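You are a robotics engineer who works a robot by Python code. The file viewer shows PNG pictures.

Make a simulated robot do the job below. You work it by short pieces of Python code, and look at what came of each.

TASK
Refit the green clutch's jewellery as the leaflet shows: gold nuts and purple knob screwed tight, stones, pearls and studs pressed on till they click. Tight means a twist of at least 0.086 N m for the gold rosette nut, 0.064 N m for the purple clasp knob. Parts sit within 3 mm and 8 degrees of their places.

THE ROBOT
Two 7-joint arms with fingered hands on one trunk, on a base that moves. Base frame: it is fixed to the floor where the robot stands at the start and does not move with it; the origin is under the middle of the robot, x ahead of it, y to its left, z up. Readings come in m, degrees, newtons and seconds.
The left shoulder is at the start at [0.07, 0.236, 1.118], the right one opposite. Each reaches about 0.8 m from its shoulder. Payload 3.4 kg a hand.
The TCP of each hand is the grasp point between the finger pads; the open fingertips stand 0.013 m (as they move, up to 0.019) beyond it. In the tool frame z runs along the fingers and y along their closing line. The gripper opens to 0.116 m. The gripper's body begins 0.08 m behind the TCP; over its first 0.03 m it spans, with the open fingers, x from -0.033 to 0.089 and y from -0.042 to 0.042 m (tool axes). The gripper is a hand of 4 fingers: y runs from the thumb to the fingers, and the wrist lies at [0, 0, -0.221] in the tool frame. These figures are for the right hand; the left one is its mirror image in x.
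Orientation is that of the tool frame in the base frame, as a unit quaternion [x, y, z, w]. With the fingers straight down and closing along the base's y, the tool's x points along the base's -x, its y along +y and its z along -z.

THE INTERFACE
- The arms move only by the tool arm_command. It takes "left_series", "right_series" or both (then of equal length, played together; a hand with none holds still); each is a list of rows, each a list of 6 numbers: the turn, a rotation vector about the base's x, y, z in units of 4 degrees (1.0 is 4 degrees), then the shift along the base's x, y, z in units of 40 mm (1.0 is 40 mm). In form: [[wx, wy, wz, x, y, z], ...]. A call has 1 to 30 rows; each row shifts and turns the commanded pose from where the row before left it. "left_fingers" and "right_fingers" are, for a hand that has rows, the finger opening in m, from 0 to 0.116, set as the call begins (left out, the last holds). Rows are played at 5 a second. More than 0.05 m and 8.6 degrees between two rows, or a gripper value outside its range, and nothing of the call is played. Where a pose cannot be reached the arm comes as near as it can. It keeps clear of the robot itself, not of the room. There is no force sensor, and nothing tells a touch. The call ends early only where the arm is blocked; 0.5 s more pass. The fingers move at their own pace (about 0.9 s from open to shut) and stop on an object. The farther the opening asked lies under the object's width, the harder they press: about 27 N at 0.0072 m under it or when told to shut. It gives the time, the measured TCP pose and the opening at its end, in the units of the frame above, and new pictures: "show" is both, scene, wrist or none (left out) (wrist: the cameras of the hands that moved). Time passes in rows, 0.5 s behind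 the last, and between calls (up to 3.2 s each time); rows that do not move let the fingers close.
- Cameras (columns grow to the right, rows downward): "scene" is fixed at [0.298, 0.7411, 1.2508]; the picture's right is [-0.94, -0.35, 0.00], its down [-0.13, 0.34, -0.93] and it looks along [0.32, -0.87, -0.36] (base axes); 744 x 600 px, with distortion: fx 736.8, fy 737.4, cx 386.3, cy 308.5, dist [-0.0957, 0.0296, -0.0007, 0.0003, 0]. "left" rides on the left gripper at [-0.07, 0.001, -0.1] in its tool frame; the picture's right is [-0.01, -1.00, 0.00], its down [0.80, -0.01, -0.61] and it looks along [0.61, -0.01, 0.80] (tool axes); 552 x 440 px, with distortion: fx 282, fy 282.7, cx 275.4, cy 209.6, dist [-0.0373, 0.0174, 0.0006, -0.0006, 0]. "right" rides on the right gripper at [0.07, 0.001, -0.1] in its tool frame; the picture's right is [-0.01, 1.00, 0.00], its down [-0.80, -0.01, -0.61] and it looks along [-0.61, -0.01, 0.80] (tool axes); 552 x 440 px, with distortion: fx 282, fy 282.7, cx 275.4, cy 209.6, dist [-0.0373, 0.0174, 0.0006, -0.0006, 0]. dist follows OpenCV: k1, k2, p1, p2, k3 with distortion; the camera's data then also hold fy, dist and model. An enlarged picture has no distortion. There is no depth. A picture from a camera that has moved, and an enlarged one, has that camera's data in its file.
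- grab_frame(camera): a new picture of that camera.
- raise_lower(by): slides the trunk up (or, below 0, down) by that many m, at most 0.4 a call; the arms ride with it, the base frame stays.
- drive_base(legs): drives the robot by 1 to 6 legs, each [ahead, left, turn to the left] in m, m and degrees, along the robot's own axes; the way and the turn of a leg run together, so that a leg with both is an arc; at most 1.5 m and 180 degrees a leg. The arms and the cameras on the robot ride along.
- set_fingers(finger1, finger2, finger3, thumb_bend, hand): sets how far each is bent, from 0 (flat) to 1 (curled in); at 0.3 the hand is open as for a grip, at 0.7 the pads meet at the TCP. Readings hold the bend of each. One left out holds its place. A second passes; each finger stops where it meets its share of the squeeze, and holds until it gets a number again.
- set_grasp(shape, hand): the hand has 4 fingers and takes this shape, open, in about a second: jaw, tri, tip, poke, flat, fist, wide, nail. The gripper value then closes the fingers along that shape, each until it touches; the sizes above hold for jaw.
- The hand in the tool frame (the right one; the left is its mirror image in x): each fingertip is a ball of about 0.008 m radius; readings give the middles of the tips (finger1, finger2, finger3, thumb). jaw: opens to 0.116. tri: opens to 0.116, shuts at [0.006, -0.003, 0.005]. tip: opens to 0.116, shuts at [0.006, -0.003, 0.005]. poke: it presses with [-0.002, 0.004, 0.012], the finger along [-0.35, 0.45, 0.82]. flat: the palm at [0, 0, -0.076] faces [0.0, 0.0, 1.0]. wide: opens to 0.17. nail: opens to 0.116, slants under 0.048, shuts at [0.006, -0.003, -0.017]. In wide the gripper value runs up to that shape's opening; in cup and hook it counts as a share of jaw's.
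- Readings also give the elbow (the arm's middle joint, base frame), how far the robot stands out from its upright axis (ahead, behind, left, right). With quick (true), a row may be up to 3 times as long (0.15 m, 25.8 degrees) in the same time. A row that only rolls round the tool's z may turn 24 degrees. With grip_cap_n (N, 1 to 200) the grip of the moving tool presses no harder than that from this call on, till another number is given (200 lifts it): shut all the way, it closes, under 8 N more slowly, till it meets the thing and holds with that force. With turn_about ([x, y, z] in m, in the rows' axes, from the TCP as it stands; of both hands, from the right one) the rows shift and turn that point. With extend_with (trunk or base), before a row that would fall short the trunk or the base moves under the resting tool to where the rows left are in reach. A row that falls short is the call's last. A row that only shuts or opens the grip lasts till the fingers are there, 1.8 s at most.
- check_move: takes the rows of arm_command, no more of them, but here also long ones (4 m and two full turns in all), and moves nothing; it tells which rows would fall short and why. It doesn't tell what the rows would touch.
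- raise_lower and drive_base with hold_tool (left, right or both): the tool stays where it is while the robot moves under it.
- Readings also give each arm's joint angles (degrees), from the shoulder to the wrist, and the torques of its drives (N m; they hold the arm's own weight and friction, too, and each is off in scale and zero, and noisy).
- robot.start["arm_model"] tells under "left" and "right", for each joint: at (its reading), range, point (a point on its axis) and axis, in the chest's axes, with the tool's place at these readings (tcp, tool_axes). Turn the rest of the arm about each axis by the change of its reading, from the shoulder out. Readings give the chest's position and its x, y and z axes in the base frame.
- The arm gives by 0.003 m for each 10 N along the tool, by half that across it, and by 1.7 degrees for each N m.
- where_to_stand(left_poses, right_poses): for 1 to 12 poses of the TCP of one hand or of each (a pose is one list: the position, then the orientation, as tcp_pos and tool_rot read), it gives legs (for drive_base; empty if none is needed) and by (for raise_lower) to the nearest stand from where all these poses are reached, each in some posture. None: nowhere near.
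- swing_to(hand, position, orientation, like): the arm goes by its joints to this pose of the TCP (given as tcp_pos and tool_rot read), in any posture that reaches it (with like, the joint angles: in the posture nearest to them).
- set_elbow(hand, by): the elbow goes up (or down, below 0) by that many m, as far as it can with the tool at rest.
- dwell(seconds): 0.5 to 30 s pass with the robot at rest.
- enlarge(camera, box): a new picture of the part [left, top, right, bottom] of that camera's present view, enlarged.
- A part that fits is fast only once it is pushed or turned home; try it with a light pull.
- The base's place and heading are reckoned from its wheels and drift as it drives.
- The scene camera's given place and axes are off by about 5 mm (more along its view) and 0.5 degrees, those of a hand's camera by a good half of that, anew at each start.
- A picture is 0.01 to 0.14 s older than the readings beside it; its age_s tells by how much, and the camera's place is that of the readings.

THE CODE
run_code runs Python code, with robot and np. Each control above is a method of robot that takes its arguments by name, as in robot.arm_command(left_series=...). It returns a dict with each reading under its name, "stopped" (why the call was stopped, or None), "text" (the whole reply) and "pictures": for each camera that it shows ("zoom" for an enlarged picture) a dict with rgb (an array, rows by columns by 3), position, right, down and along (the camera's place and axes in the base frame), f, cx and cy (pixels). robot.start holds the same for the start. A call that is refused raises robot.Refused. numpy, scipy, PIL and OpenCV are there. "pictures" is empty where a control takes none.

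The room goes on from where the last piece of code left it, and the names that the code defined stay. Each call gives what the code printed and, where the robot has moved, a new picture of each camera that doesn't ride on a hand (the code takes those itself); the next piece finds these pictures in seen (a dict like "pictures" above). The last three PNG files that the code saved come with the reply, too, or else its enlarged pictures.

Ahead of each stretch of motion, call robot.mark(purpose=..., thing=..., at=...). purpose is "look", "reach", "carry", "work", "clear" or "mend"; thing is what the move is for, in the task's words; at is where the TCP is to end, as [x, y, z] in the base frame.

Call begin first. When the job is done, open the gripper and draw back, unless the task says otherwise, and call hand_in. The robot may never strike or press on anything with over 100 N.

Request:
begin()

```text
The code runs in /workdir/runs/start0.
time: 0.0
left_tcp_pos: [0.513, 0.1047, 1.0974]
left_tool_rot: [-0.001, 1.0, 0.001, -0.001]
left_opening: 0.1158
left_shape: jaw
left_bend: [0.3, 0.3, 0.3, 0.3]
left_fingertips: [[-0.0189, 0.0665, 0.0048], [0.0199, 0.0662, 0.006], [0.0192, -0.0663, 0.005], [-0.0189, -0.066, 0.0055]]
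left_joint angles: [108.0, 22.2, -79.5, 71.8, -78.8, 111.2, -36.7]
left_joint torques: [11.43, 0.04, 5.27, -1.2, 0.0, -0.06, 0.06]
left_elbow: [0.3202, 0.3162, 1.2041]
right_tcp_pos: [0.3656, -0.2484, 1.1067]
right_tool_rot: [0.0, 1.0, 0.001, 0.0]
right_opening: 0.1159
right_shape: jaw
right_bend: [0.3, 0.3, 0.3, 0.3]
right_fingertips: [[0.0192, 0.0664, 0.0045], [-0.0194, 0.066, 0.0047], [-0.0189, -0.0658, 0.0055], [0.0185, -0.0662, 0.0048]]
right_joint angles: [-0.9, 139.7, 24.1, 114.9, -36.8, 84.5, 123.8]
right_joint torques: [4.39, 4.12, 3.52, -2.85, 0.02, 0.08, -0.07]
right_elbow: [0.0988, -0.4015, 1.336]
trunk travel left (down, up): [-0.625, 0.315]
robot x, y, heading: [0.002, -0.0, 0.2]
stands out: [0.608, 0.263, 0.384, 0.481]
chest position: [0.0036, -0.0003, 1.1189]
chest axes: [[1.0, 0.0, -0.0025], [0.0, 1.0, 0.0005], [0.0025, -0.0005, 1.0]]
at 0 s; pictures: scene
```

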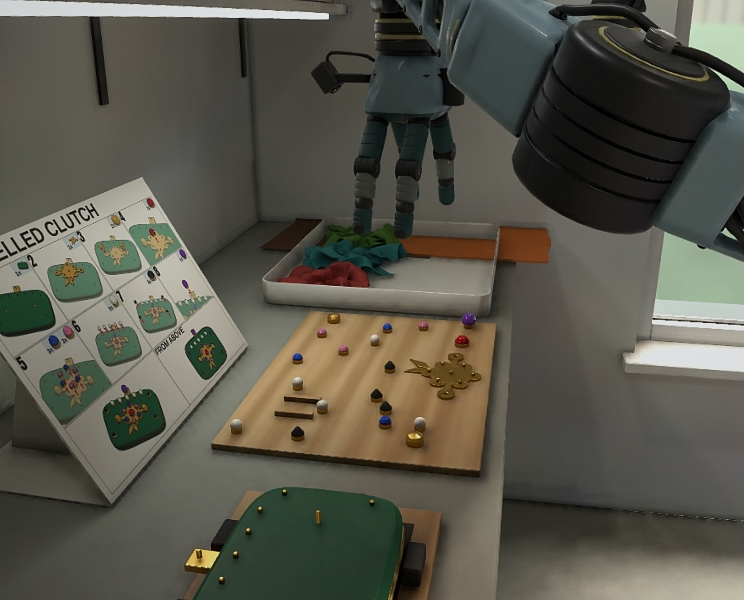

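```python
import numpy as np, cv2
from PIL import Image
print(robot.start.keys())
def save(p,name):
    Image.fromarray(np.asarray(p['rgb']).astype('uint8')).save(name)
r=robot.grab_frame(camera='left'); save(r['pictures']['left'],'l.png'); print({k:v for k,v in r['pictures']['left'].items() if k!='rgb'})
r=robot.grab_frame(camera='right'); save(r['pictures']['right'],'r.png')
r=robot.enlarge(camera='scene',box=[0,170,260,510]); save(r['pictures']['zoom'],'z.png'); print({k:(v if k!='rgb' else v.shape) for k,v in r['pictures']['zoom'].items()})
print(robot.start['arm_model'])
```

```text
dict_keys(['stopped', 'text', 'time', 'left_tcp_pos', 'left_tool_rot', 'left_opening', 'left_shape', 'left_bend', 'left_fingertips', 'left_joint angles', 'left_joint torques', 'left_elbow', 'right_tcp_pos', 'right_tool_rot', 'right_opening', 'right_shape', 'right_bend', 'right_fingertips', 'right_joint angles', 'right_joint torques', 'right_elbow', 'trunk travel left (down, up)', 'robot x, y, heading', 'stands out', 'chest position', 'chest axes', 'pictures', 'arm_model'])
{'position': array([0.5812, 0.1051, 1.1969]), 'right': array([ 8.e-03, -1.e+00, -3.e-04]), 'down': array([-0.7946, -0.0066,  0.6071]), 'along': array([-0.6071, -0.0047, -0.7947]), 'f': 282.0, 'cx': 275.4, 'cy': 209.6, 'fy': 282.7, 'dist': array([-0.0373,  0.0174,  0.0006, -0.0006,  0.    ]), 'model': 'radial', 'age_s': 0.053}
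{'position': array([0.298 , 0.7411, 1.2508]), 'right': array([-0.9374, -0.3481,  0.    ]), 'down': array([-0.1255,  0.3379, -0.9328]), 'along': array([ 0.3247, -0.8744, -0.3604]), 'f': 1267.4, 'cx': 693.9, 'cy': 244.6, 'age_s': 0.099, 'rgb': (603, 744, 3)}
{'left': {'at': [108.02, 22.17, -79.53, 71.79, -78.79, 111.22, -36.72], 'range': [[-66.0, 170.0], [-23.0, 147.0], [-147.0, 147.0], [2.0, 144.0], [-164.0, 164.0], [-115.0, 115.0], [-172.0, 172.0]], 'point': [[0.0672, 0.1698, 0.0002], [0.0672, 0.2367, 0.0001], [0.1394, 0.2677, 0.0238], [0.3164, 0.3138, 0.0873], [0.3917, 0.2597, 0.128], [0.5064, 0.1056, 0.2032], [0.5066, 0.1055, 0.1482]], 'axis': [[0.0, -1.0, 0.0005], [-0.3118, 0.0005, 0.9502], [-0.8799, -0.3774, -0.2885], [0.3717, -0.1688, -0.9129], [-0.556, 0.747, -0.3646], [0.8015, 0.598, 0.0028], [-0.004, 0.0005, 1.0]], 'slides': [False, False, False, False, False, False, False], 'tcp': [0.5073, 0.1054, -0.0182], 'tool_axes': [[-1.0, -0.0001, -0.004], [-0.0001, 1.0, -0.0005], [0.004, -0.0005, -1.0]]}, 'right': {'at': [-0.87, 139.71, 24.08, 114.86, -36.81, 84.5, 123.82], 'range': [[-66.0, 170.0], [-23.0, 147.0], [-147.0, 147.0], [2.0, 144.0], [-164.0, 164.0], [-115.0, 115.0], [-172.0, 172.0]], 'point': [[0.0672, -0.1686, 0.0003], [0.0672, -0.2355, 0.0004], [0.068, -0.2885, 0.063], [0.0961, -0.4033, 0.2163], [0.1878, -0.3625, 0.2303], [0.3585, -0.2482, 0.2112], [0.3587, -0.2481, 0.1562]], 'axis': [[0.0, -1.0, 0.0005], [-0.9999, 0.0, 0.0128], [0.0097, -0.6462, 0.7631], [-0.4005, 0.6967, 0.5952], [0.8273, 0.5542, -0.0921], [-0.5567, 0.8307, -0.0019], [0.0041, 0.0005, -1.0]], 'slides': [False, False, False, False, False, False, False], 'tcp': [0.3594, -0.248, -0.0102], 'tool_axes': [[-1.0, -0.0002, -0.0041], [-0.0002, 1.0, 0.0005], [0.0041, 0.0005, -1.0]]}}
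at 0 s; pictures: l.png, r.png, z.png
```

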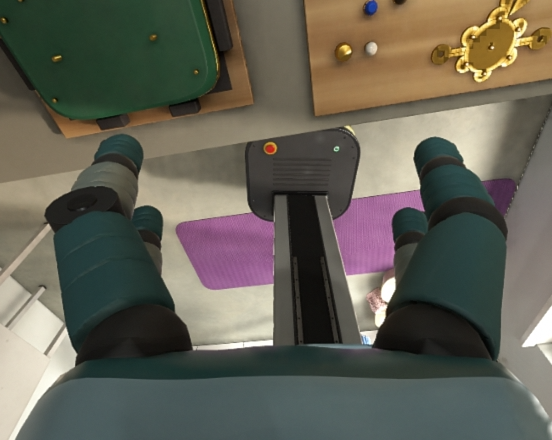

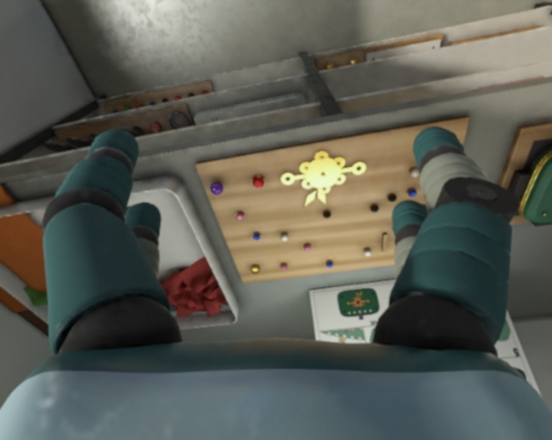

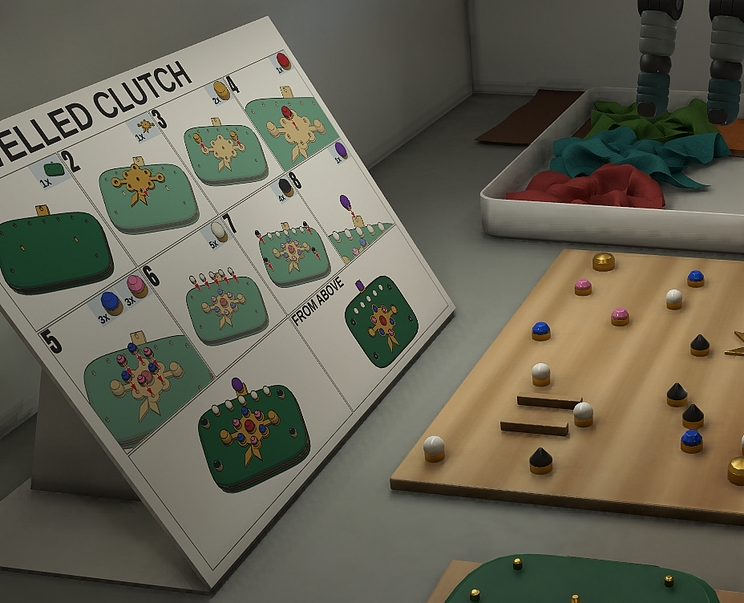

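```python
def zoom(cam,box,name=None):
    r=robot.enlarge(camera=cam,box=[int(b) for b in box]); p=r['pictures']['zoom']
    if name: save(p,name)
    return p
zoom('scene',[0,225,115,340],'a.png');zoom('scene',[85,190,200,290],'b.png');zoom('scene',[10,310,150,430],'c.png')
```

```text
at 0 s; pictures: a.png, b.png, c.png
```

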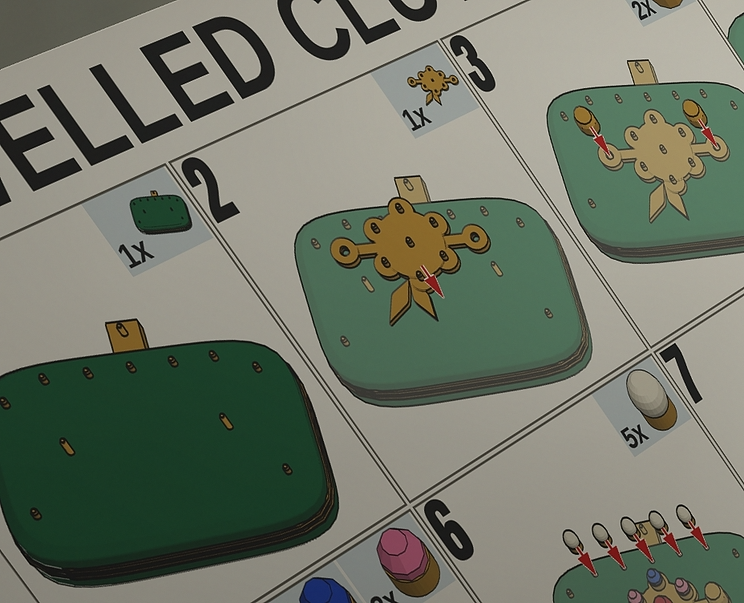

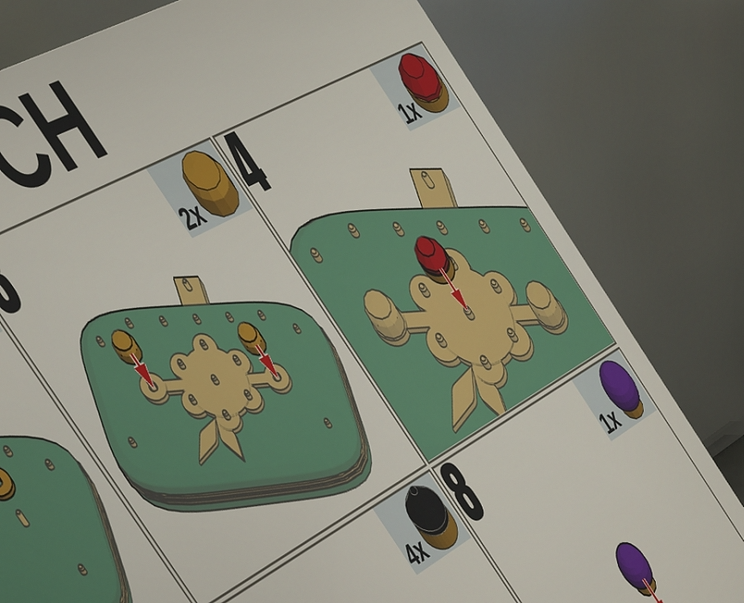

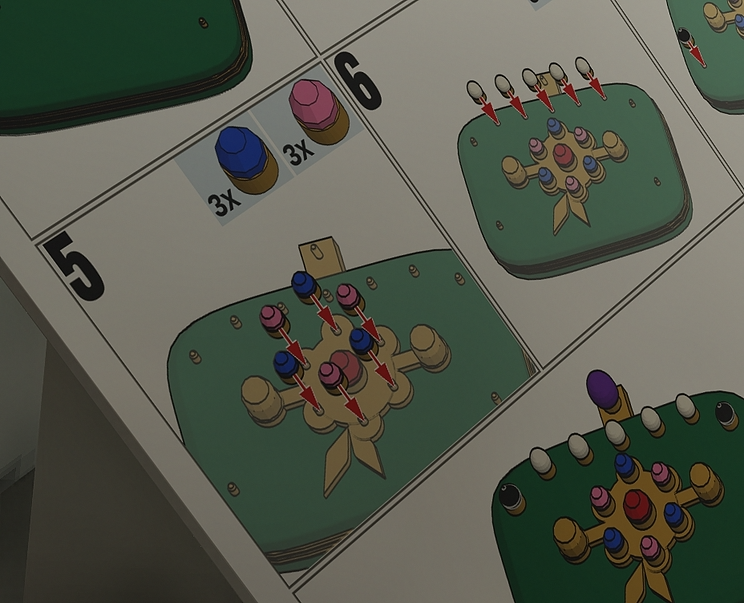

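```python
zoom('scene',[105,255,225,355],'a.png');zoom('scene',[165,310,245,390],'b.png');zoom('scene',[85,370,185,460],'c.png')
```

```text
at 0 s; pictures: a.png, b.png, c.png
```

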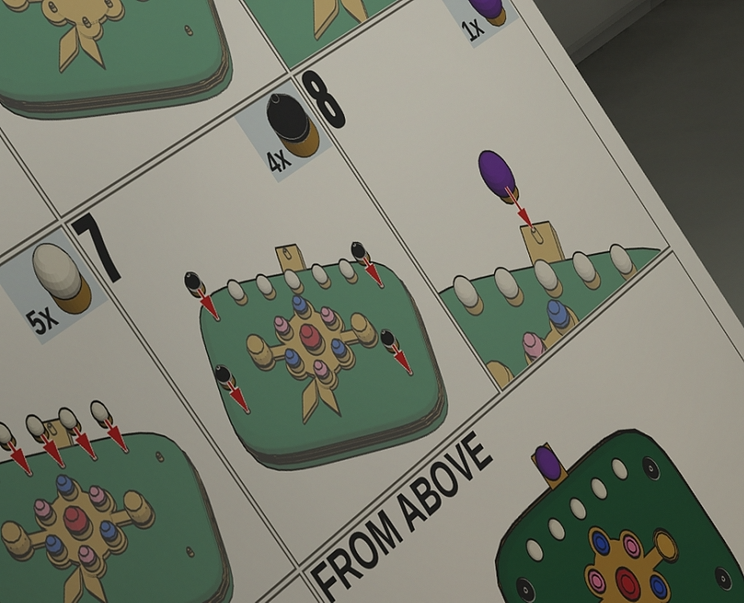

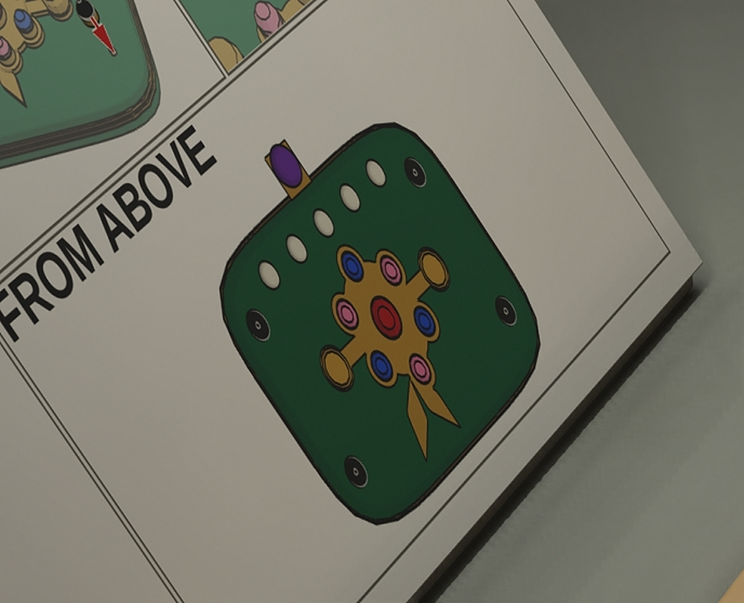

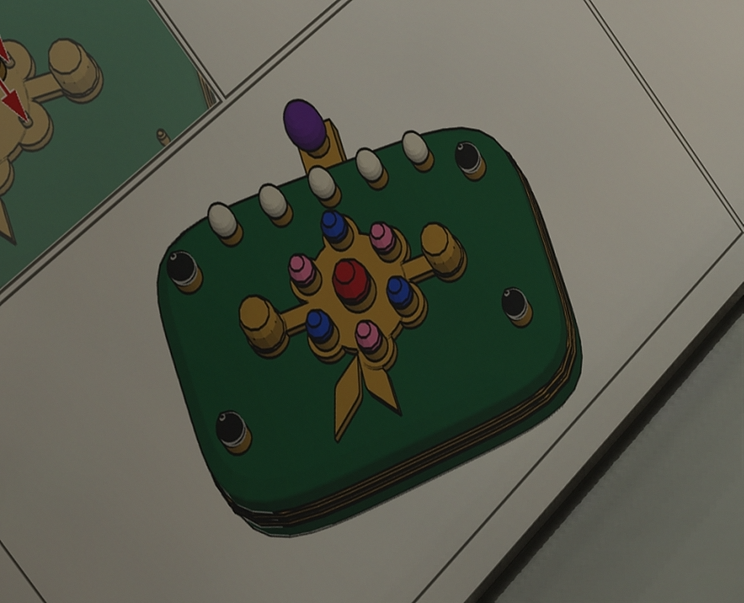

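```python
zoom('scene',[200,300,510,490],'a.png');zoom('scene',[170,470,460,600],'b.png');zoom('scene',[380,305,510,410],'c.png')
```

```text
at 0 s; pictures: a.png, b.png, c.png
```

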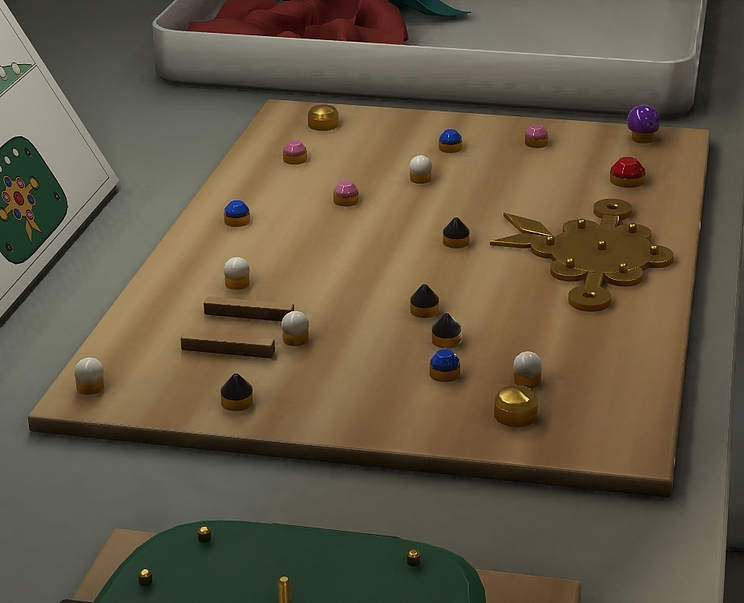

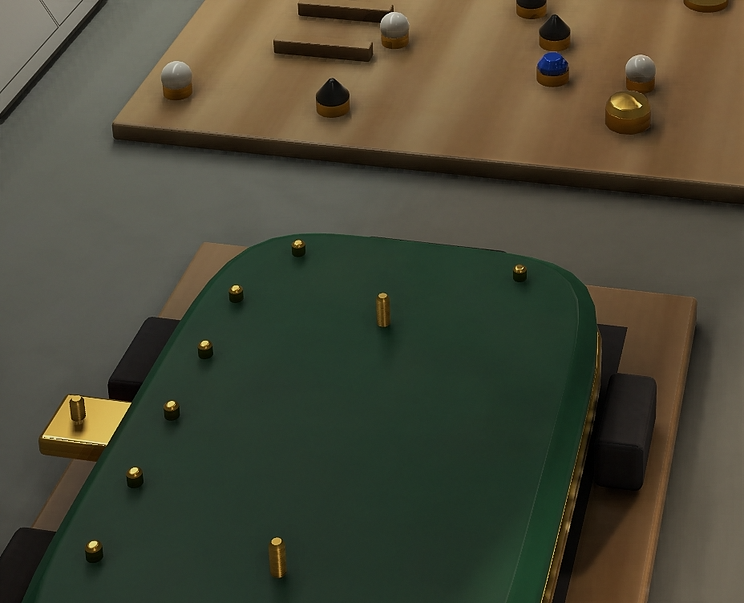

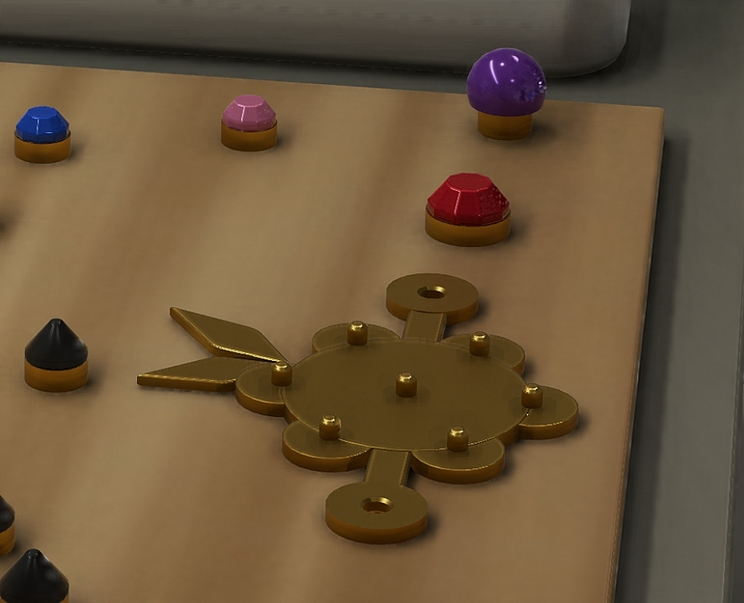

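```python
from scipy.spatial.transform import Rotation as Rot
np.set_printoptions(precision=4,suppress=True,linewidth=160)
def ray(p,u,v):
    fy=p.get('fy',p['f'])
    if 'dist' in p and p['dist'] is not None:
        K=np.array([[p['f'],0,p['cx']],[0,fy,p['cy']],[0,0,1.]])
        x,y=cv2.undistortPoints(np.array([[[u,v]]],float),K,np.array(p['dist'],float))[0,0]
    else:
        x,y=(u-p['cx'])/p['f'],(v-p['cy'])/fy
    d=np.array(p['along'])+x*np.array(p['right'])+y*np.array(p['down'])
    return np.array(p['position'],float),d/np.linalg.norm(d)
def onz(p,u,v,z):
    o,d=ray(p,u,v); return o+d*(z-o[2])/d[2]
def proj(p,X):
    X=np.asarray(X,float)-p['position']
    x,y,z=X@p['right'],X@p['down'],X@p['along']
    x,y=x/z,y/z
    if 'dist' in p and p['dist'] is not None:
        k1,k2,p1,p2,k3=p['dist']; r2=x*x+y*y; s=1+k1*r2+k2*r2*r2+k3*r2**3
        x,y=x*s+2*p1*x*y+p2*(r2+2*x*x), y*s+p1*(r2+2*y*y)+2*p2*x*y
    return np.stack([p['cx']+p['f']*x,p['cy']+p.get('fy',p['f'])*y],-1)
def tri(rays):
    A=np.zeros((3,3));b=np.zeros(3)
    for o,d in rays:
        M=np.eye(3)-np.outer(d,d);A+=M;b+=M@o
    X=np.linalg.solve(A,b)
    return X,[float(np.linalg.norm(np.cross(X-o,d))) for o,d in rays]
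S_board=zoom('scene',[200,300,510,490]); S_clutch=zoom('scene',[170,470,460,600]); S_ros=zoom('scene',[380,305,510,410])
R0=zoom('right',[190,110,440,300],'a.png'); L0=zoom('left',[0,0,260,150],'b.png'); L1=zoom('left',[300,0,552,130],'c.png')
for p in (R0,L0,L1): print({k:(v if k!='rgb' else v.shape) for k,v in p.items()})
```

```text
{'position': array([ 0.2959, -0.2471,  1.2072]), 'right': array([0.0086, 1.    , 0.0014]), 'down': array([ 0.7962, -0.0077,  0.6051]), 'along': array([ 0.6051, -0.0041, -0.7962]), 'f': 614.9, 'cx': 187.4, 'cy': 231.8, 'age_s': 0.046, 'rgb': (443, 552, 3)}
{'position': array([0.5812, 0.1051, 1.1969]), 'right': array([ 0.008 , -1.    , -0.0003]), 'down': array([-0.7946, -0.0066,  0.6071]), 'along': array([-0.6071, -0.0047, -0.7947]), 'f': 587.2, 'cx': 584.1, 'cy': 490.1, 'age_s': 0.053, 'rgb': (443, 552, 3)}
{'position': array([0.5812, 0.1051, 1.1969]), 'right': array([ 0.008 , -1.    , -0.0003]), 'down': array([-0.7946, -0.0066,  0.6071]), 'along': array([-0.6071, -0.0047, -0.7947]), 'f': 603.1, 'cx': -53.0, 'cy': 503.4, 'age_s': 0.053, 'rgb': (443, 552, 3)}
at 0 s; pictures: a.png, b.png, c.png
```

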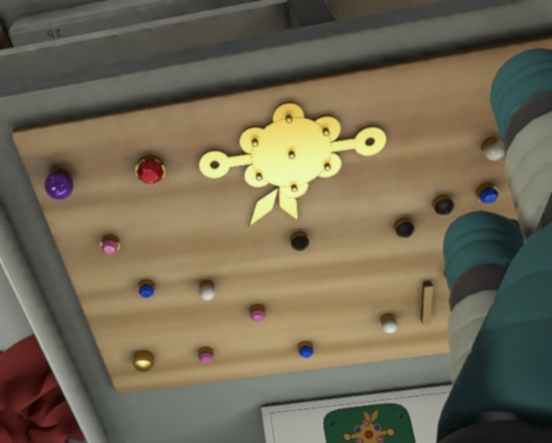

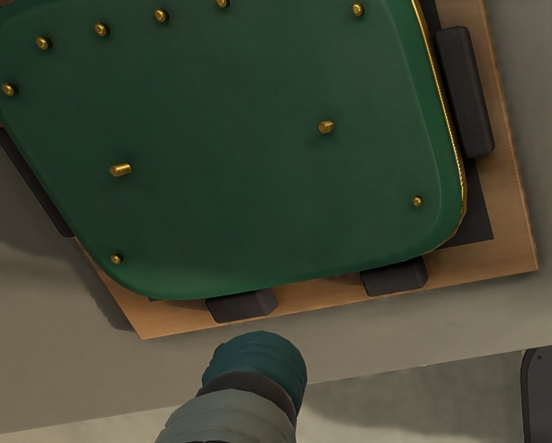

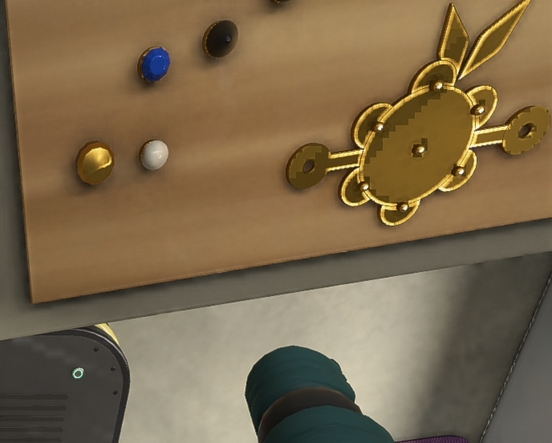

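```python
def T(name,*obs):
    X,e=tri([ray(p,u,v) for p,u,v in obs]); print(name,X,np.round(e,4)); return X
T('ros c',(S_ros,406,377),(L1,420,149),(R0,292,155))
T('ros c SL',(S_ros,406,377),(L1,420,149))
T('ros c SR',(S_ros,406,377),(R0,292,155))
T('ros c LR',(L1,420,149),(R0,292,155))
T('hole L',(S_ros,377,505),(L1,308,165),(R0,370,141))
T('hole R',(S_ros,432,292),(L1,527,130),(R0,214,164))
T('stud R',(S_clutch,383,296),(L0,323,126))
T('stud L',(S_clutch,277,541),(L0,115,170))
T('pin',(S_clutch,520,269),(L0,417,201))
T('pin',(S_clutch,298,244),(L0,357,8))
T('p',(S_clutch,171,405),(L0,160,14))
T('p',(S_clutch,135,472),(L0,100,29))
T('p',(S_clutch,94,546),(L0,42,42))
T('board corner',(S_board,671,481),(L1,32,302))
T('board corner',(S_board,709,130),(R0,13,131))
T('board corner',(S_board,268,100),(R0,115,391))
T('nut',(S_board,516,394),(L1,96,161))
T('pearl',(S_board,527,364),(L1,154,153),(R0,494,150))
T('purple',(S_board,643,120),(R0,59,185))
T('nut2',(S_board,323,112),(R0,143,361))
for k in ['left','right']:
    print(k, robot.start['pictures'].keys())
```

```text
ros c [ 0.5361 -0.168   0.7954] [0.002  0.0016 0.0005]
ros c SL [ 0.5361 -0.1667  0.7965] [0.0017 0.0017]
ros c SR [ 0.5372 -0.1679  0.7944] [0.001 0.001]
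ros c LR [ 0.5348 -0.1682  0.7962] [0.0002 0.0002]
hole L [ 0.5266 -0.1086  0.7909] [0.0016 0.0014 0.0003]
hole R [ 0.5457 -0.2275  0.7913] [0.0019 0.0017 0.0003]
stud R [0.5472 0.2421 0.8381] [0.0023 0.0023]
stud L [0.5259 0.3608 0.8379] [0.0025 0.0025]
pin [0.5105 0.2007 0.8312] [0.0024 0.0024]
pin [0.5955 0.2159 0.8309] [0.0026 0.0026]
p [0.5925 0.3122 0.8308] [0.0027 0.0027]
p [0.5864 0.344  0.8309] [0.0026 0.0026]
p [0.581  0.3756 0.8305] [0.0025 0.0025]
board corner [0.4422 0.0467 0.7852] [0.0017 0.0017]
board corner [ 0.5192 -0.382   0.7862] [0.0013 0.0013]
board corner [ 0.8345 -0.3293  0.7842] [0.0018 0.0018]
nut [0.5286 0.019  0.7984] [0.0013 0.0013]
pearl [ 0.5328 -0.0144  0.7962] [0.002  0.0016 0.0006]
purple [ 0.5592 -0.3498  0.8003] [0.001 0.001]
nut2 [ 0.7745 -0.2953  0.7954] [0.0024 0.0024]
left dict_keys(['scene', 'right', 'left'])
right dict_keys(['scene', 'right', 'left'])
at 0 s; pictures: none, as the robot has not moved
```

```python
SC=robot.start['pictures']['scene']; 
# base-centre pixels of the parts in S_board (approx. mid height of gold collar)
px={'nutB':(323,121),'pink1':(295,158),'pink2':(346,199),'pink3':(537,141),'blue1':(451,146),'blue2':(237,219),'blue3':(445,372),
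'pearl1':(421,176),'pearl2':(237,282),'pearl3':(295,338),'pearl4':(90,386),'pearl5':(527,379),'stud1':(456,241),'stud2':(425,309),'stud3':(446,339),'stud4':(237,402),
'red':(628,178),'purple':(643,136),'nutA':(516,413)}
P0={}
th=np.radians(10.2); U=np.array([-np.sin(th),np.cos(th),0]); V=np.array([np.cos(th),np.sin(th),0])
for k,(u,v) in px.items():
    X=onz(S_board,u,v,0.7875); P0[k]=X; print(k,X,'v,u',round(X@V,3),round(X@U,3))
for n,(u,v) in {'leafL':(112,505),'leafR':(247,346),'corner':(258,222),'edge1':(499,598),'edge2':(513,270),'tray':(490,315),'tray2':(264,303)}.items():
    X=onz(SC,u,v,0.775); print(n,X,round(X@V,3),round(X@U,3))
zoom('left',[220,100,390,240],'a.png'); zoom('right',[60,0,552,200],'b.png'); zoom('scene',[0,0,400,260],'c.png');
```

```text
nutB [ 0.7792 -0.3018  0.7875] v,u 0.713 -0.435
pink1 [ 0.7697 -0.2347  0.7875] v,u 0.716 -0.367
pink2 [ 0.7112 -0.186   0.7875] v,u 0.667 -0.309
pink3 [ 0.6264 -0.3195  0.7875] v,u 0.56 -0.425
blue1 [ 0.6787 -0.2906  0.7875] v,u 0.617 -0.406
blue2 [ 0.7627 -0.1351  0.7875] v,u 0.727 -0.268
blue3 [ 0.5767 -0.0054  0.7875] v,u 0.567 -0.107
pearl1 [ 0.6796 -0.2363  0.7875] v,u 0.627 -0.353
pearl2 [ 0.7243 -0.059   0.7875] v,u 0.702 -0.186
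pearl3 [ 0.6652 -0.011   0.7875] v,u 0.653 -0.129
pearl4 [0.7425 0.0712 0.7875] v,u 0.743 -0.061
pearl5 [ 0.5345 -0.0135  0.7875] v,u 0.524 -0.108
stud1 [ 0.6248 -0.1532  0.7875] v,u 0.588 -0.261
stud2 [ 0.6113 -0.0662  0.7875] v,u 0.59 -0.173
stud3 [ 0.5884 -0.0383  0.7875] v,u 0.572 -0.142
stud4 [0.6647 0.059  0.7875] v,u 0.665 -0.06
red [ 0.5517 -0.2804  0.7875] v,u 0.493 -0.374
purple [ 0.5604 -0.3535  0.7875] v,u 0.489 -0.447
nutA [0.5294 0.0199 0.7875] v,u 0.525 -0.074
leafL [0.799  0.2374 0.775 ] 0.828 0.092
leafR [ 0.8766 -0.1813  0.775 ] 0.831 -0.334
corner [ 1.254  -0.8793  0.775 ] 1.078 -1.088
edge1 [0.3816 0.2261 0.775 ] 0.416 0.155
edge2 [ 0.557  -0.7128  0.775 ] 0.422 -0.8
tray [ 0.5451 -0.4469  0.775 ] 0.457 -0.536
tray2 [ 0.9464 -0.3614  0.775 ] 0.867 -0.523
at 0 s; pictures: a.png, b.png, c.png
```

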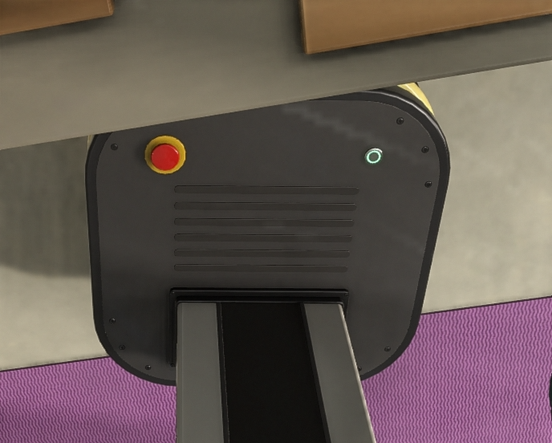

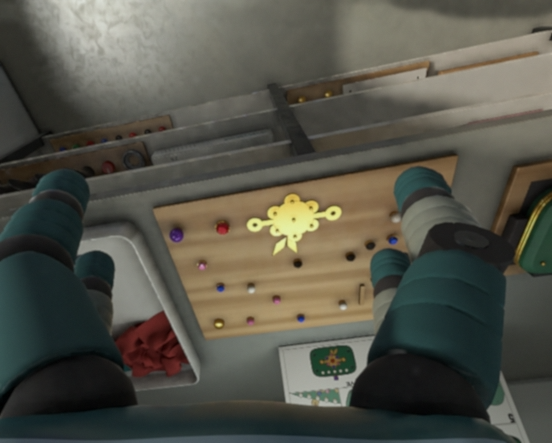

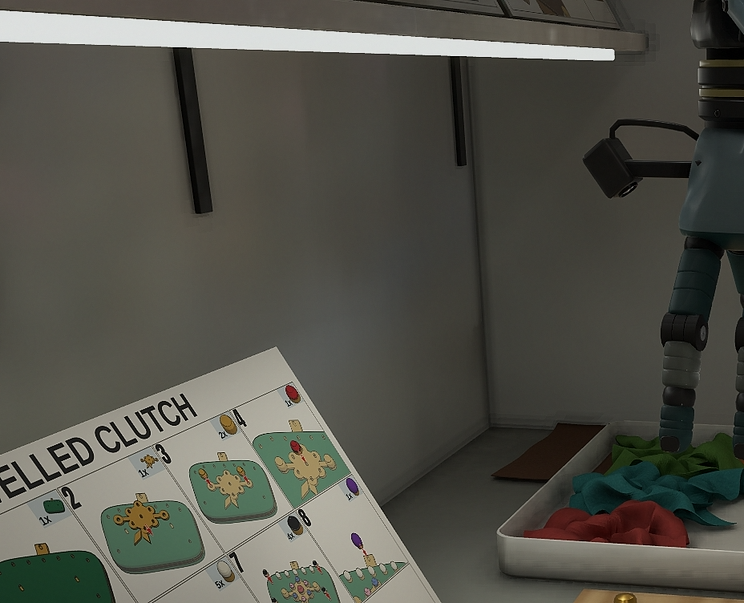

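```python
def rectify(p,c,z,half=0.08,res=0.0002,ax=None,name=None,grid=0.01):
    # picture: up = ax (default V), left = 90deg ccw of it
    ax=V if ax is None else np.asarray(ax,float); lf=np.array([-ax[1],ax[0],0])
    n=int(2*half/res); s=(np.arange(n)-n/2)*res
    C=np.array([c[0],c[1],z])
    X=C+(-s[:,None,None])*ax+(-s[None,:,None])*lf
    uv=proj(p,X.reshape(-1,3)).reshape(n,n,2).astype('float32')
    im=cv2.remap(np.asarray(p['rgb']).astype('uint8'),uv[...,0],uv[...,1],cv2.INTER_CUBIC)
    if grid:
        ov=im.copy(); k=int(half/grid)
        for i in range(-k,k+1):
            q=int(round(n/2+i*grid/res)); col=(255,0,0) if i==0 else (0,255,255)
            cv2.line(ov,(q,0),(q,n-1),col,1); cv2.line(ov,(0,q),(n-1,q),col,1)
        im=cv2.addWeighted(im,0.75,ov,0.25,0)
    if name: Image.fromarray(im).save(name)
    return im
Lros=zoom('left',[420,0,552,100],'a.png')
rectify(Lros,(0.5355,-0.168),0.790,name='b.png'); rectify(S_ros,(0.5361,-0.168),0.790,name='c.png')
pb=zoom('left',[220,100,390,240])
for z in (0.15,0.2,0.25,0.3,0.35):
    print(z,[onz(pb,u,v,z)[:2] for u,v in [(88,170),(450,165),(330,90),(260,385),(262,292)]])
```

```text
0.15 [array([0.0683, 0.2218]), array([ 0.0791, -0.2441]), array([ 0.177 , -0.0788]), array([-0.2907, -0.0226]), array([-0.119 , -0.0148])]
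0.2 [array([0.0928, 0.2162]), array([ 0.103 , -0.2274]), array([ 0.1963, -0.0701]), array([-0.2491, -0.0165]), array([-0.0855, -0.009 ])]
0.25 [array([0.1173, 0.2106]), array([ 0.127 , -0.2107]), array([ 0.2156, -0.0613]), array([-0.2074, -0.0104]), array([-0.0521, -0.0033])]
0.3 [array([0.1418, 0.2051]), array([ 0.151, -0.194]), array([ 0.2349, -0.0525]), array([-0.1658, -0.0043]), array([-0.0186,  0.0024])]
0.35 [array([0.1662, 0.1995]), array([ 0.175 , -0.1774]), array([ 0.2543, -0.0437]), array([-0.1242,  0.0018]), array([0.0148, 0.0081])]
at 0 s; pictures: a.png, b.png, c.png
```

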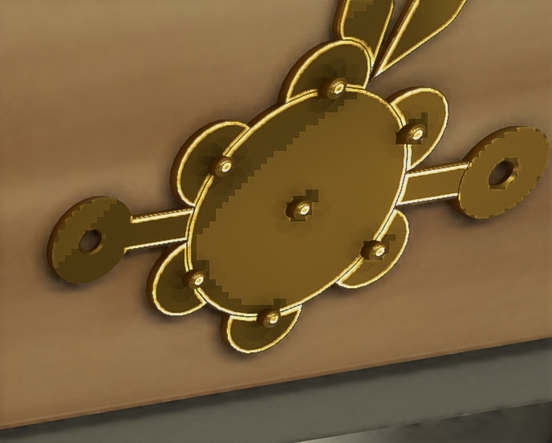

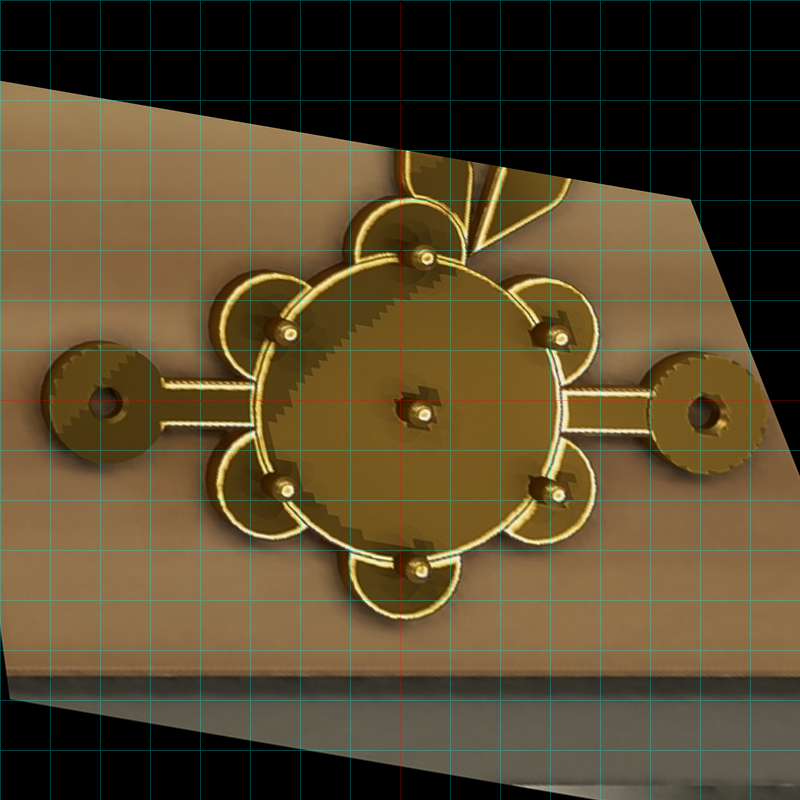

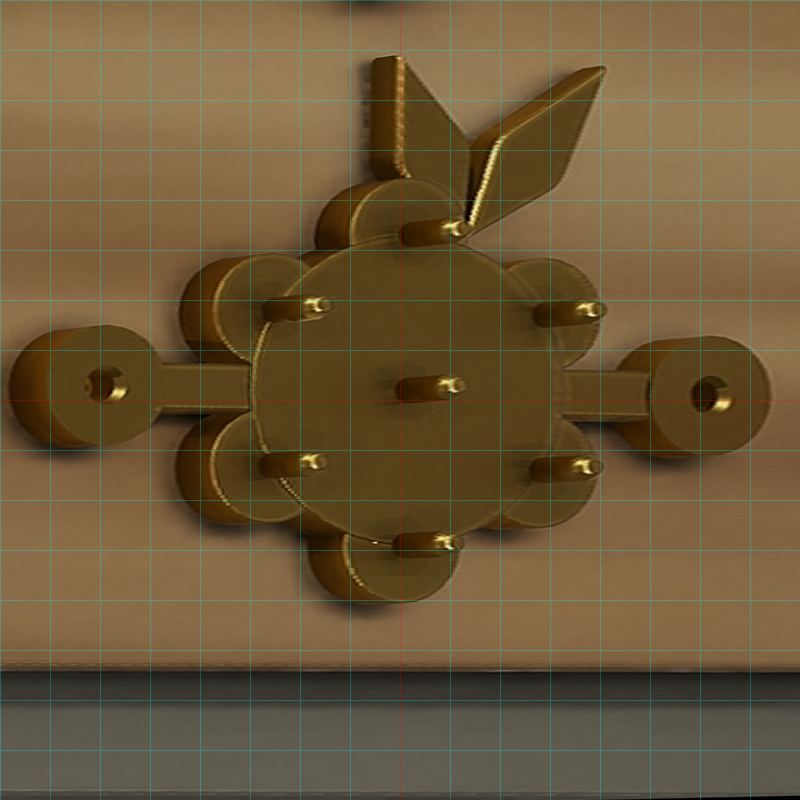

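```python
AM=robot.start['arm_model']['left']
q_at=np.radians(AM['at']); pts=np.array(AM['point']); axs=np.array(AM['axis']); axs/=np.linalg.norm(axs,axis=1)[:,None]
lim=np.radians(np.array(AM['range'])); tcp0=np.array(AM['tcp']); Rt0=np.array(AM['tool_axes']).T
def rotm(a,t):
    K=np.array([[0,-a[2],a[1]],[a[2],0,-a[0]],[-a[1],a[0],0]]); return np.eye(3)+np.sin(t)*K+(1-np.cos(t))*K@K
def fk(q,jac=False):
    R=np.eye(3);t=np.zeros(3);A=[];Pp=[]
    for i in range(7):
        A.append(R@axs[i]);Pp.append(R@pts[i]+t)
        Ri=rotm(axs[i],q[i]-q_at[i]); t=t+R@(pts[i]-Ri@pts[i]); R=R@Ri
    p=R@tcp0+t; Rr=R@Rt0
    if jac:
        A=np.array(A);Pp=np.array(Pp); J=np.vstack([np.cross(A,p-Pp).T,A.T]); return p,Rr,J,Pp
    return p,Rr
def Rdown(yaw):
    return Rot.from_euler('z',yaw,degrees=True).as_matrix()@np.diag([-1.,1,-1])
def ik(p,R,q0,it=150):
    q=q0.copy(); mid=lim.mean(1); half=(lim[:,1]-lim[:,0])/2
    for k in range(it):
        pp,RR,J,_=fk(q,True)
        e=np.r_[p-pp,0.3*Rot.from_matrix(R@RR.T).as_rotvec()]; J=J.copy();J[3:]*=0.3
        Jp=J.T@np.linalg.inv(J@J.T+1e-4*np.eye(6))
        g=-((q-mid)/half)**7*0.1 if k<it-20 else np.zeros(7)
        dq=Jp@e+(np.eye(7)-Jp@J)@g
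        dq*=min(1,0.2/np.abs(dq).max()) if np.abs(dq).max()>0 else 1
        q=np.clip(q+dq,lim[:,0],lim[:,1])
    return q,np.linalg.norm(e)
# max shoulder-wrist distance
for e in (2,10,20,30,40,50):
    q=q_at.copy();q[3]=np.radians(e);_,_,_,Pp=fk(q,True);print(e,np.linalg.norm(Pp[5]-pts[1]))
pr=zoom('right',[60,0,552,200])
for n,(u,v,z) in {'post foot':(270,84,0),'post top':(304,153,0.75),'low shelf':(545,36,0.1)}.items():
    X=onz(pr,u,v,z);print(n,X,X@V,X@U)
pl=robot.grab_frame(camera='left')['pictures']['left']
for n,(u,v,z) in {'pink thing':(380,300,0.05),'mat':(176,225,0),'mat2':(515,180,0),'pole':(45,228,0),'wall':(505,215,0)}.items():
    X=onz(pl,u,v,z);print(n,X,X@V,X@U)
pr=robot.grab_frame(camera='right')['pictures']['right']
for n,(u,v,z) in {'box':(97,100,0),'box2':(45,10,0)}.items():
    X=onz(pr,u,v,z);print(n,X,X@V,X@U)
zoom('left',[330,80,552,360],'a.png');zoom('right',[0,0,200,170],'b.png');zoom('scene',[330,150,470,250],'c.png');
```

```text
2 0.5778657590310011
10 0.5797632380337293
20 0.5781737423541911
30 0.5721957097461267
40 0.5618750096014657
50 0.547290870766224
post foot [ 0.4629 -0.1482  0.    ] 0.42937289305668097 -0.2278107565207872
post top [ 0.449  -0.1553  0.75  ] 0.4143829113945646 -0.23237194321679838
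low shelf [0.3334 0.637  0.1   ] 0.4409204298280576 0.5679091779235518
pink thing [-1.0653 -0.6241  0.05  ] -1.1589322442053094 -0.425550057960586
mat [-0.4458  0.6533  0.    ] -0.32302864201168724 0.7219312972068596
mat2 [-0.1354 -1.107   0.    ] -0.3292971730226506 -1.0655362575371154
pole [-0.4752  1.414   0.    ] -0.2173406069033936 1.47576209402399
wall [-0.3593 -1.1702  0.    ] -0.560870724931396 -1.088074213938851
box [ 0.6291 -0.9969  0.    ] 0.4426490040811155 -1.0925222427004249
box2 [ 0.3194 -1.0604  0.    ] 0.12655951720369016 -1.1002362919395416
at 0 s; pictures: a.png, b.png, c.png
```

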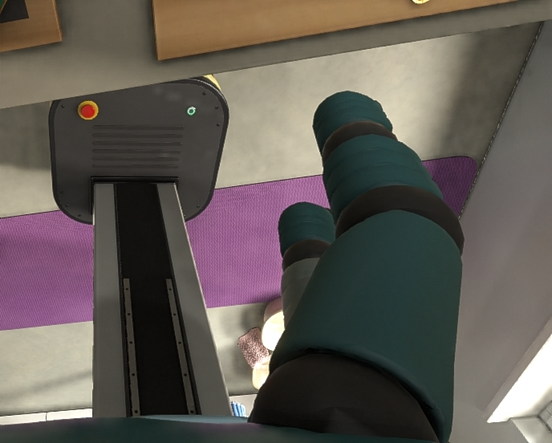

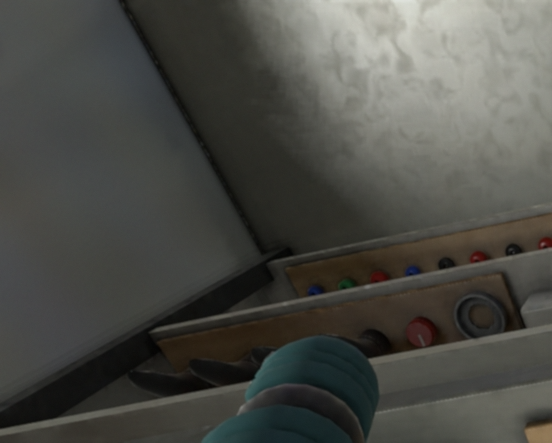

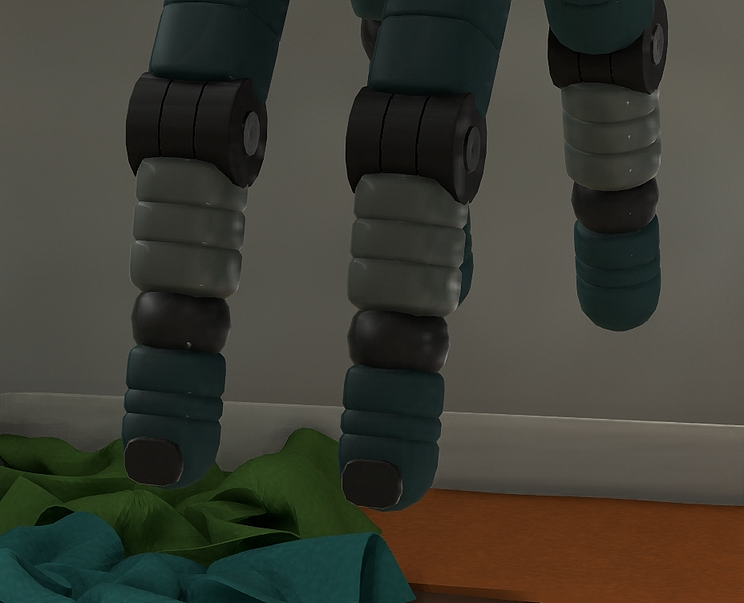

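```python
def vu(v,u,z): return V*v+U*u+np.array([0,0,z])
targets={k:np.r_[P0[k][:2],0.795] for k in ['nutB','pink1','purple','pearl4','nutA','red','pearl5']}
targets.update({'ros':np.array([0.5355,-0.168,0.795]),'cl':np.array([0.536,0.301,0.84]),'farL':vu(0.625,0.30,0.84),'nearL':vu(0.54,0.305,0.84),'clasp':vu(0.675,0.202,0.83),'studL':np.array([0.526,0.361,0.84]),'farLh':vu(0.625,0.30,0.9)})
def evalstand(vb,ub,h,dz=0,show=True):
    H=10.2+h; Rb=Rot.from_euler('z',H,degrees=True).as_matrix(); c=vu(vb,ub,1.119+dz)+Rb@np.array([0.002,0,0])
    for k,X in targets.items():
        p=Rb.T@(X-c); q,e=ik(p,Rb.T@Rdown(10.2),q_at)
        _,_,_,Pp=fk(q,True)
        print(f'{k:7s} e={e:.4f} d={np.linalg.norm(Pp[5]-pts[1]):.3f}',np.round(np.degrees(q)),'elbow z',round(Pp[3][2]+c[2],3))
for h,vb in ((-20,0.11),(-30,0.10)):
    a=np.radians(h); us=-0.115; ub=us-(0.07*np.sin(a)+0.236*np.cos(a)); print(h,vb,ub,vu(vb,ub,0)); evalstand(vb,ub,h)
q4=[0,1,0,0]
print(robot.where_to_stand(left_poses=[list(map(float,X))+q4 for X in list(targets.values())[:12]])['text'])
```

```text
-20 0.11 -0.3128260484726776 [ 0.1637 -0.2884  0.    ]
nutB    e=0.0000 d=0.568 [ 80.   3. -93.  34. -93.  80. -38.] elbow z 1.071
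pink1   e=0.0000 d=0.535 [ 81.  21. -94.  57. -93.  79. -34.] elbow z 1.075
purple  e=0.0000 d=0.419 [  83.   18. -101.   99.  -98.   78.   13.] elbow z 1.083
pearl4  e=0.0000 d=0.501 [ 76.  64. -89.  72. -93.  77. -61.] elbow z 1.084
nutA    e=0.0000 d=0.290 [  61.   98.  -85.  132. -103.   70.  -34.] elbow z 1.125
red     e=0.0000 d=0.366 [  82.   33. -101.  113. -102.   79.   12.] elbow z 1.081
pearl5  e=0.0000 d=0.287 [  63.   92.  -85.  132. -105.   73.  -27.] elbow z 1.111
ros     e=0.0000 d=0.300 [  75.   59.  -96.  129. -108.   81.    2.] elbow z 1.075
cl      e=0.0000 d=0.456 [ 68. 110. -87.  88. -82.  73. -93.] elbow z 1.144
farL    e=0.0000 d=0.558 [  72.   90.  -87.   43.  -78.   79. -118.] elbow z 1.112
nearL   e=0.0000 d=0.510 [  73.  111.  -94.   68.  -77.   74. -114.] elbow z 1.138
clasp   e=0.0000 d=0.529 [ 72.  88. -85.  60. -84.  78. -99.] elbow z 1.109
studL   e=0.0000 d=0.501 [  70.  106.  -89.   72.  -79.   75. -106.] elbow z 1.136
farLh   e=0.0000 d=0.555 [  81.   92.  -81.   45.  -90.   90. -117.] elbow z 1.121
-30 0.1 -0.2843819952931275 [ 0.1488 -0.2622  0.    ]
nutB    e=0.0000 d=0.550 [ 81.  19. -93.  48. -92.  79. -30.] elbow z 1.074
pink1   e=0.0000 d=0.516 [ 80.  35. -94.  66. -93.  79. -28.] elbow z 1.078
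purple  e=0.0000 d=0.407 [  83.   27. -100.  102.  -99.   78.   17.] elbow z 1.082
pearl4  e=0.0000 d=0.479 [ 71.  78. -86.  80. -91.  75. -58.] elbow z 1.094
nutA    e=0.0000 d=0.270 [  58.  110.  -86.  136. -103.   64.  -30.] elbow z 1.156
red     e=0.0000 d=0.352 [  80.   43.  -99.  117. -103.   79.   16.] elbow z 1.079
pearl5  e=0.0000 d=0.266 [  59.  103.  -85.  137. -105.   68.  -23.] elbow z 1.139
ros     e=0.0000 d=0.283 [  72.   69.  -93.  133. -109.   80.    6.] elbow z 1.078
cl      e=0.0000 d=0.441 [ 70. 124. -93.  93. -79.  70. -93.] elbow z 1.161
farL    e=0.0000 d=0.543 [  76.  106.  -97.   52.  -74.   76. -116.] elbow z 1.127
nearL   e=0.0000 d=0.497 [  77.  125. -100.   73.  -77.   73. -114.] elbow z 1.143
clasp   e=0.0000 d=0.512 [ 69. 103. -90.  68. -78.  74. -97.] elbow z 1.131
studL   e=0.0000 d=0.487 [  74.  120.  -96.   77.  -77.   72. -105.] elbow z 1.147
farLh   e=0.0000 d=0.540 [  70.  109.  -83.   54.  -78.   85. -115.] elbow z 1.143
legs: [[0.15, -0.075, 0.0], [0.0, 0.0, -60.0]]
by: 0.1
at 0 s; pictures: scene
```

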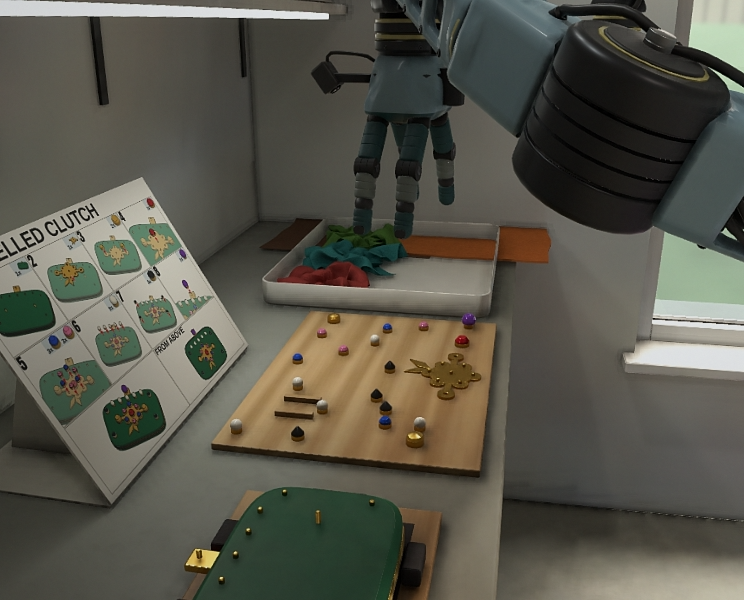

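```python
robot.mark(purpose='reach',thing='gold rosette (stand at the bench)',at=[0.67,-0.327,1.097])
r=robot.drive_base(legs=[[0,0,-18.2],[0.2236,-0.2091,0]])
print(r['text'])
LAST=r
pl=robot.grab_frame(camera='left')['pictures']['left']; save(pl,'l.png')
```

```text
time: 3.5
left_tcp_pos: [0.6654, -0.3272, 1.0966]
left_tool_rot: [0.157, 0.988, 0.001, -0.002]
left_opening: 0.1158
left_shape: jaw
left_bend: [0.3, 0.3, 0.3, 0.3]
left_fingertips: [[-0.0189, 0.0665, 0.0048], [0.0199, 0.0662, 0.006], [0.0192, -0.0663, 0.005], [-0.0189, -0.066, 0.0055]]
left_joint angles: [108.0, 22.1, -79.6, 71.6, -78.8, 111.3, -36.8]
left_joint torques: [11.78, 0.18, 5.35, -0.99, 0.06, 0.14, 0.16]
left_elbow: [0.5431, -0.0687, 1.2027]
right_tcp_pos: [0.4152, -0.6172, 1.1056]
right_tool_rot: [0.157, 0.988, 0.002, -0.001]
right_opening: 0.1159
right_shape: jaw
right_bend: [0.3, 0.3, 0.3, 0.3]
right_fingertips: [[0.0192, 0.0664, 0.0045], [-0.0194, 0.066, 0.0047], [-0.0189, -0.0658, 0.0055], [0.0185, -0.0662, 0.0048]]
right_joint angles: [-1.0, 139.7, 24.1, 114.8, -36.8, 84.5, 123.8]
right_joint torques: [4.71, 3.9, 3.64, -2.64, 0.05, 0.16, -0.01]
right_elbow: [0.1137, -0.6787, 1.3351]
trunk travel left (down, up): [-0.625, 0.315]
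robot x, y, heading: [0.1434, -0.269, -17.9]
stands out: [0.61, 0.263, 0.382, 0.482]
chest position: [0.1478, -0.2683, 1.1185]
chest axes: [[0.9507, -0.3101, -0.0034], [0.3101, 0.9507, 0.0013], [0.0028, -0.0022, 1.0]]
at 4 s; pictures: scene, l.png
```

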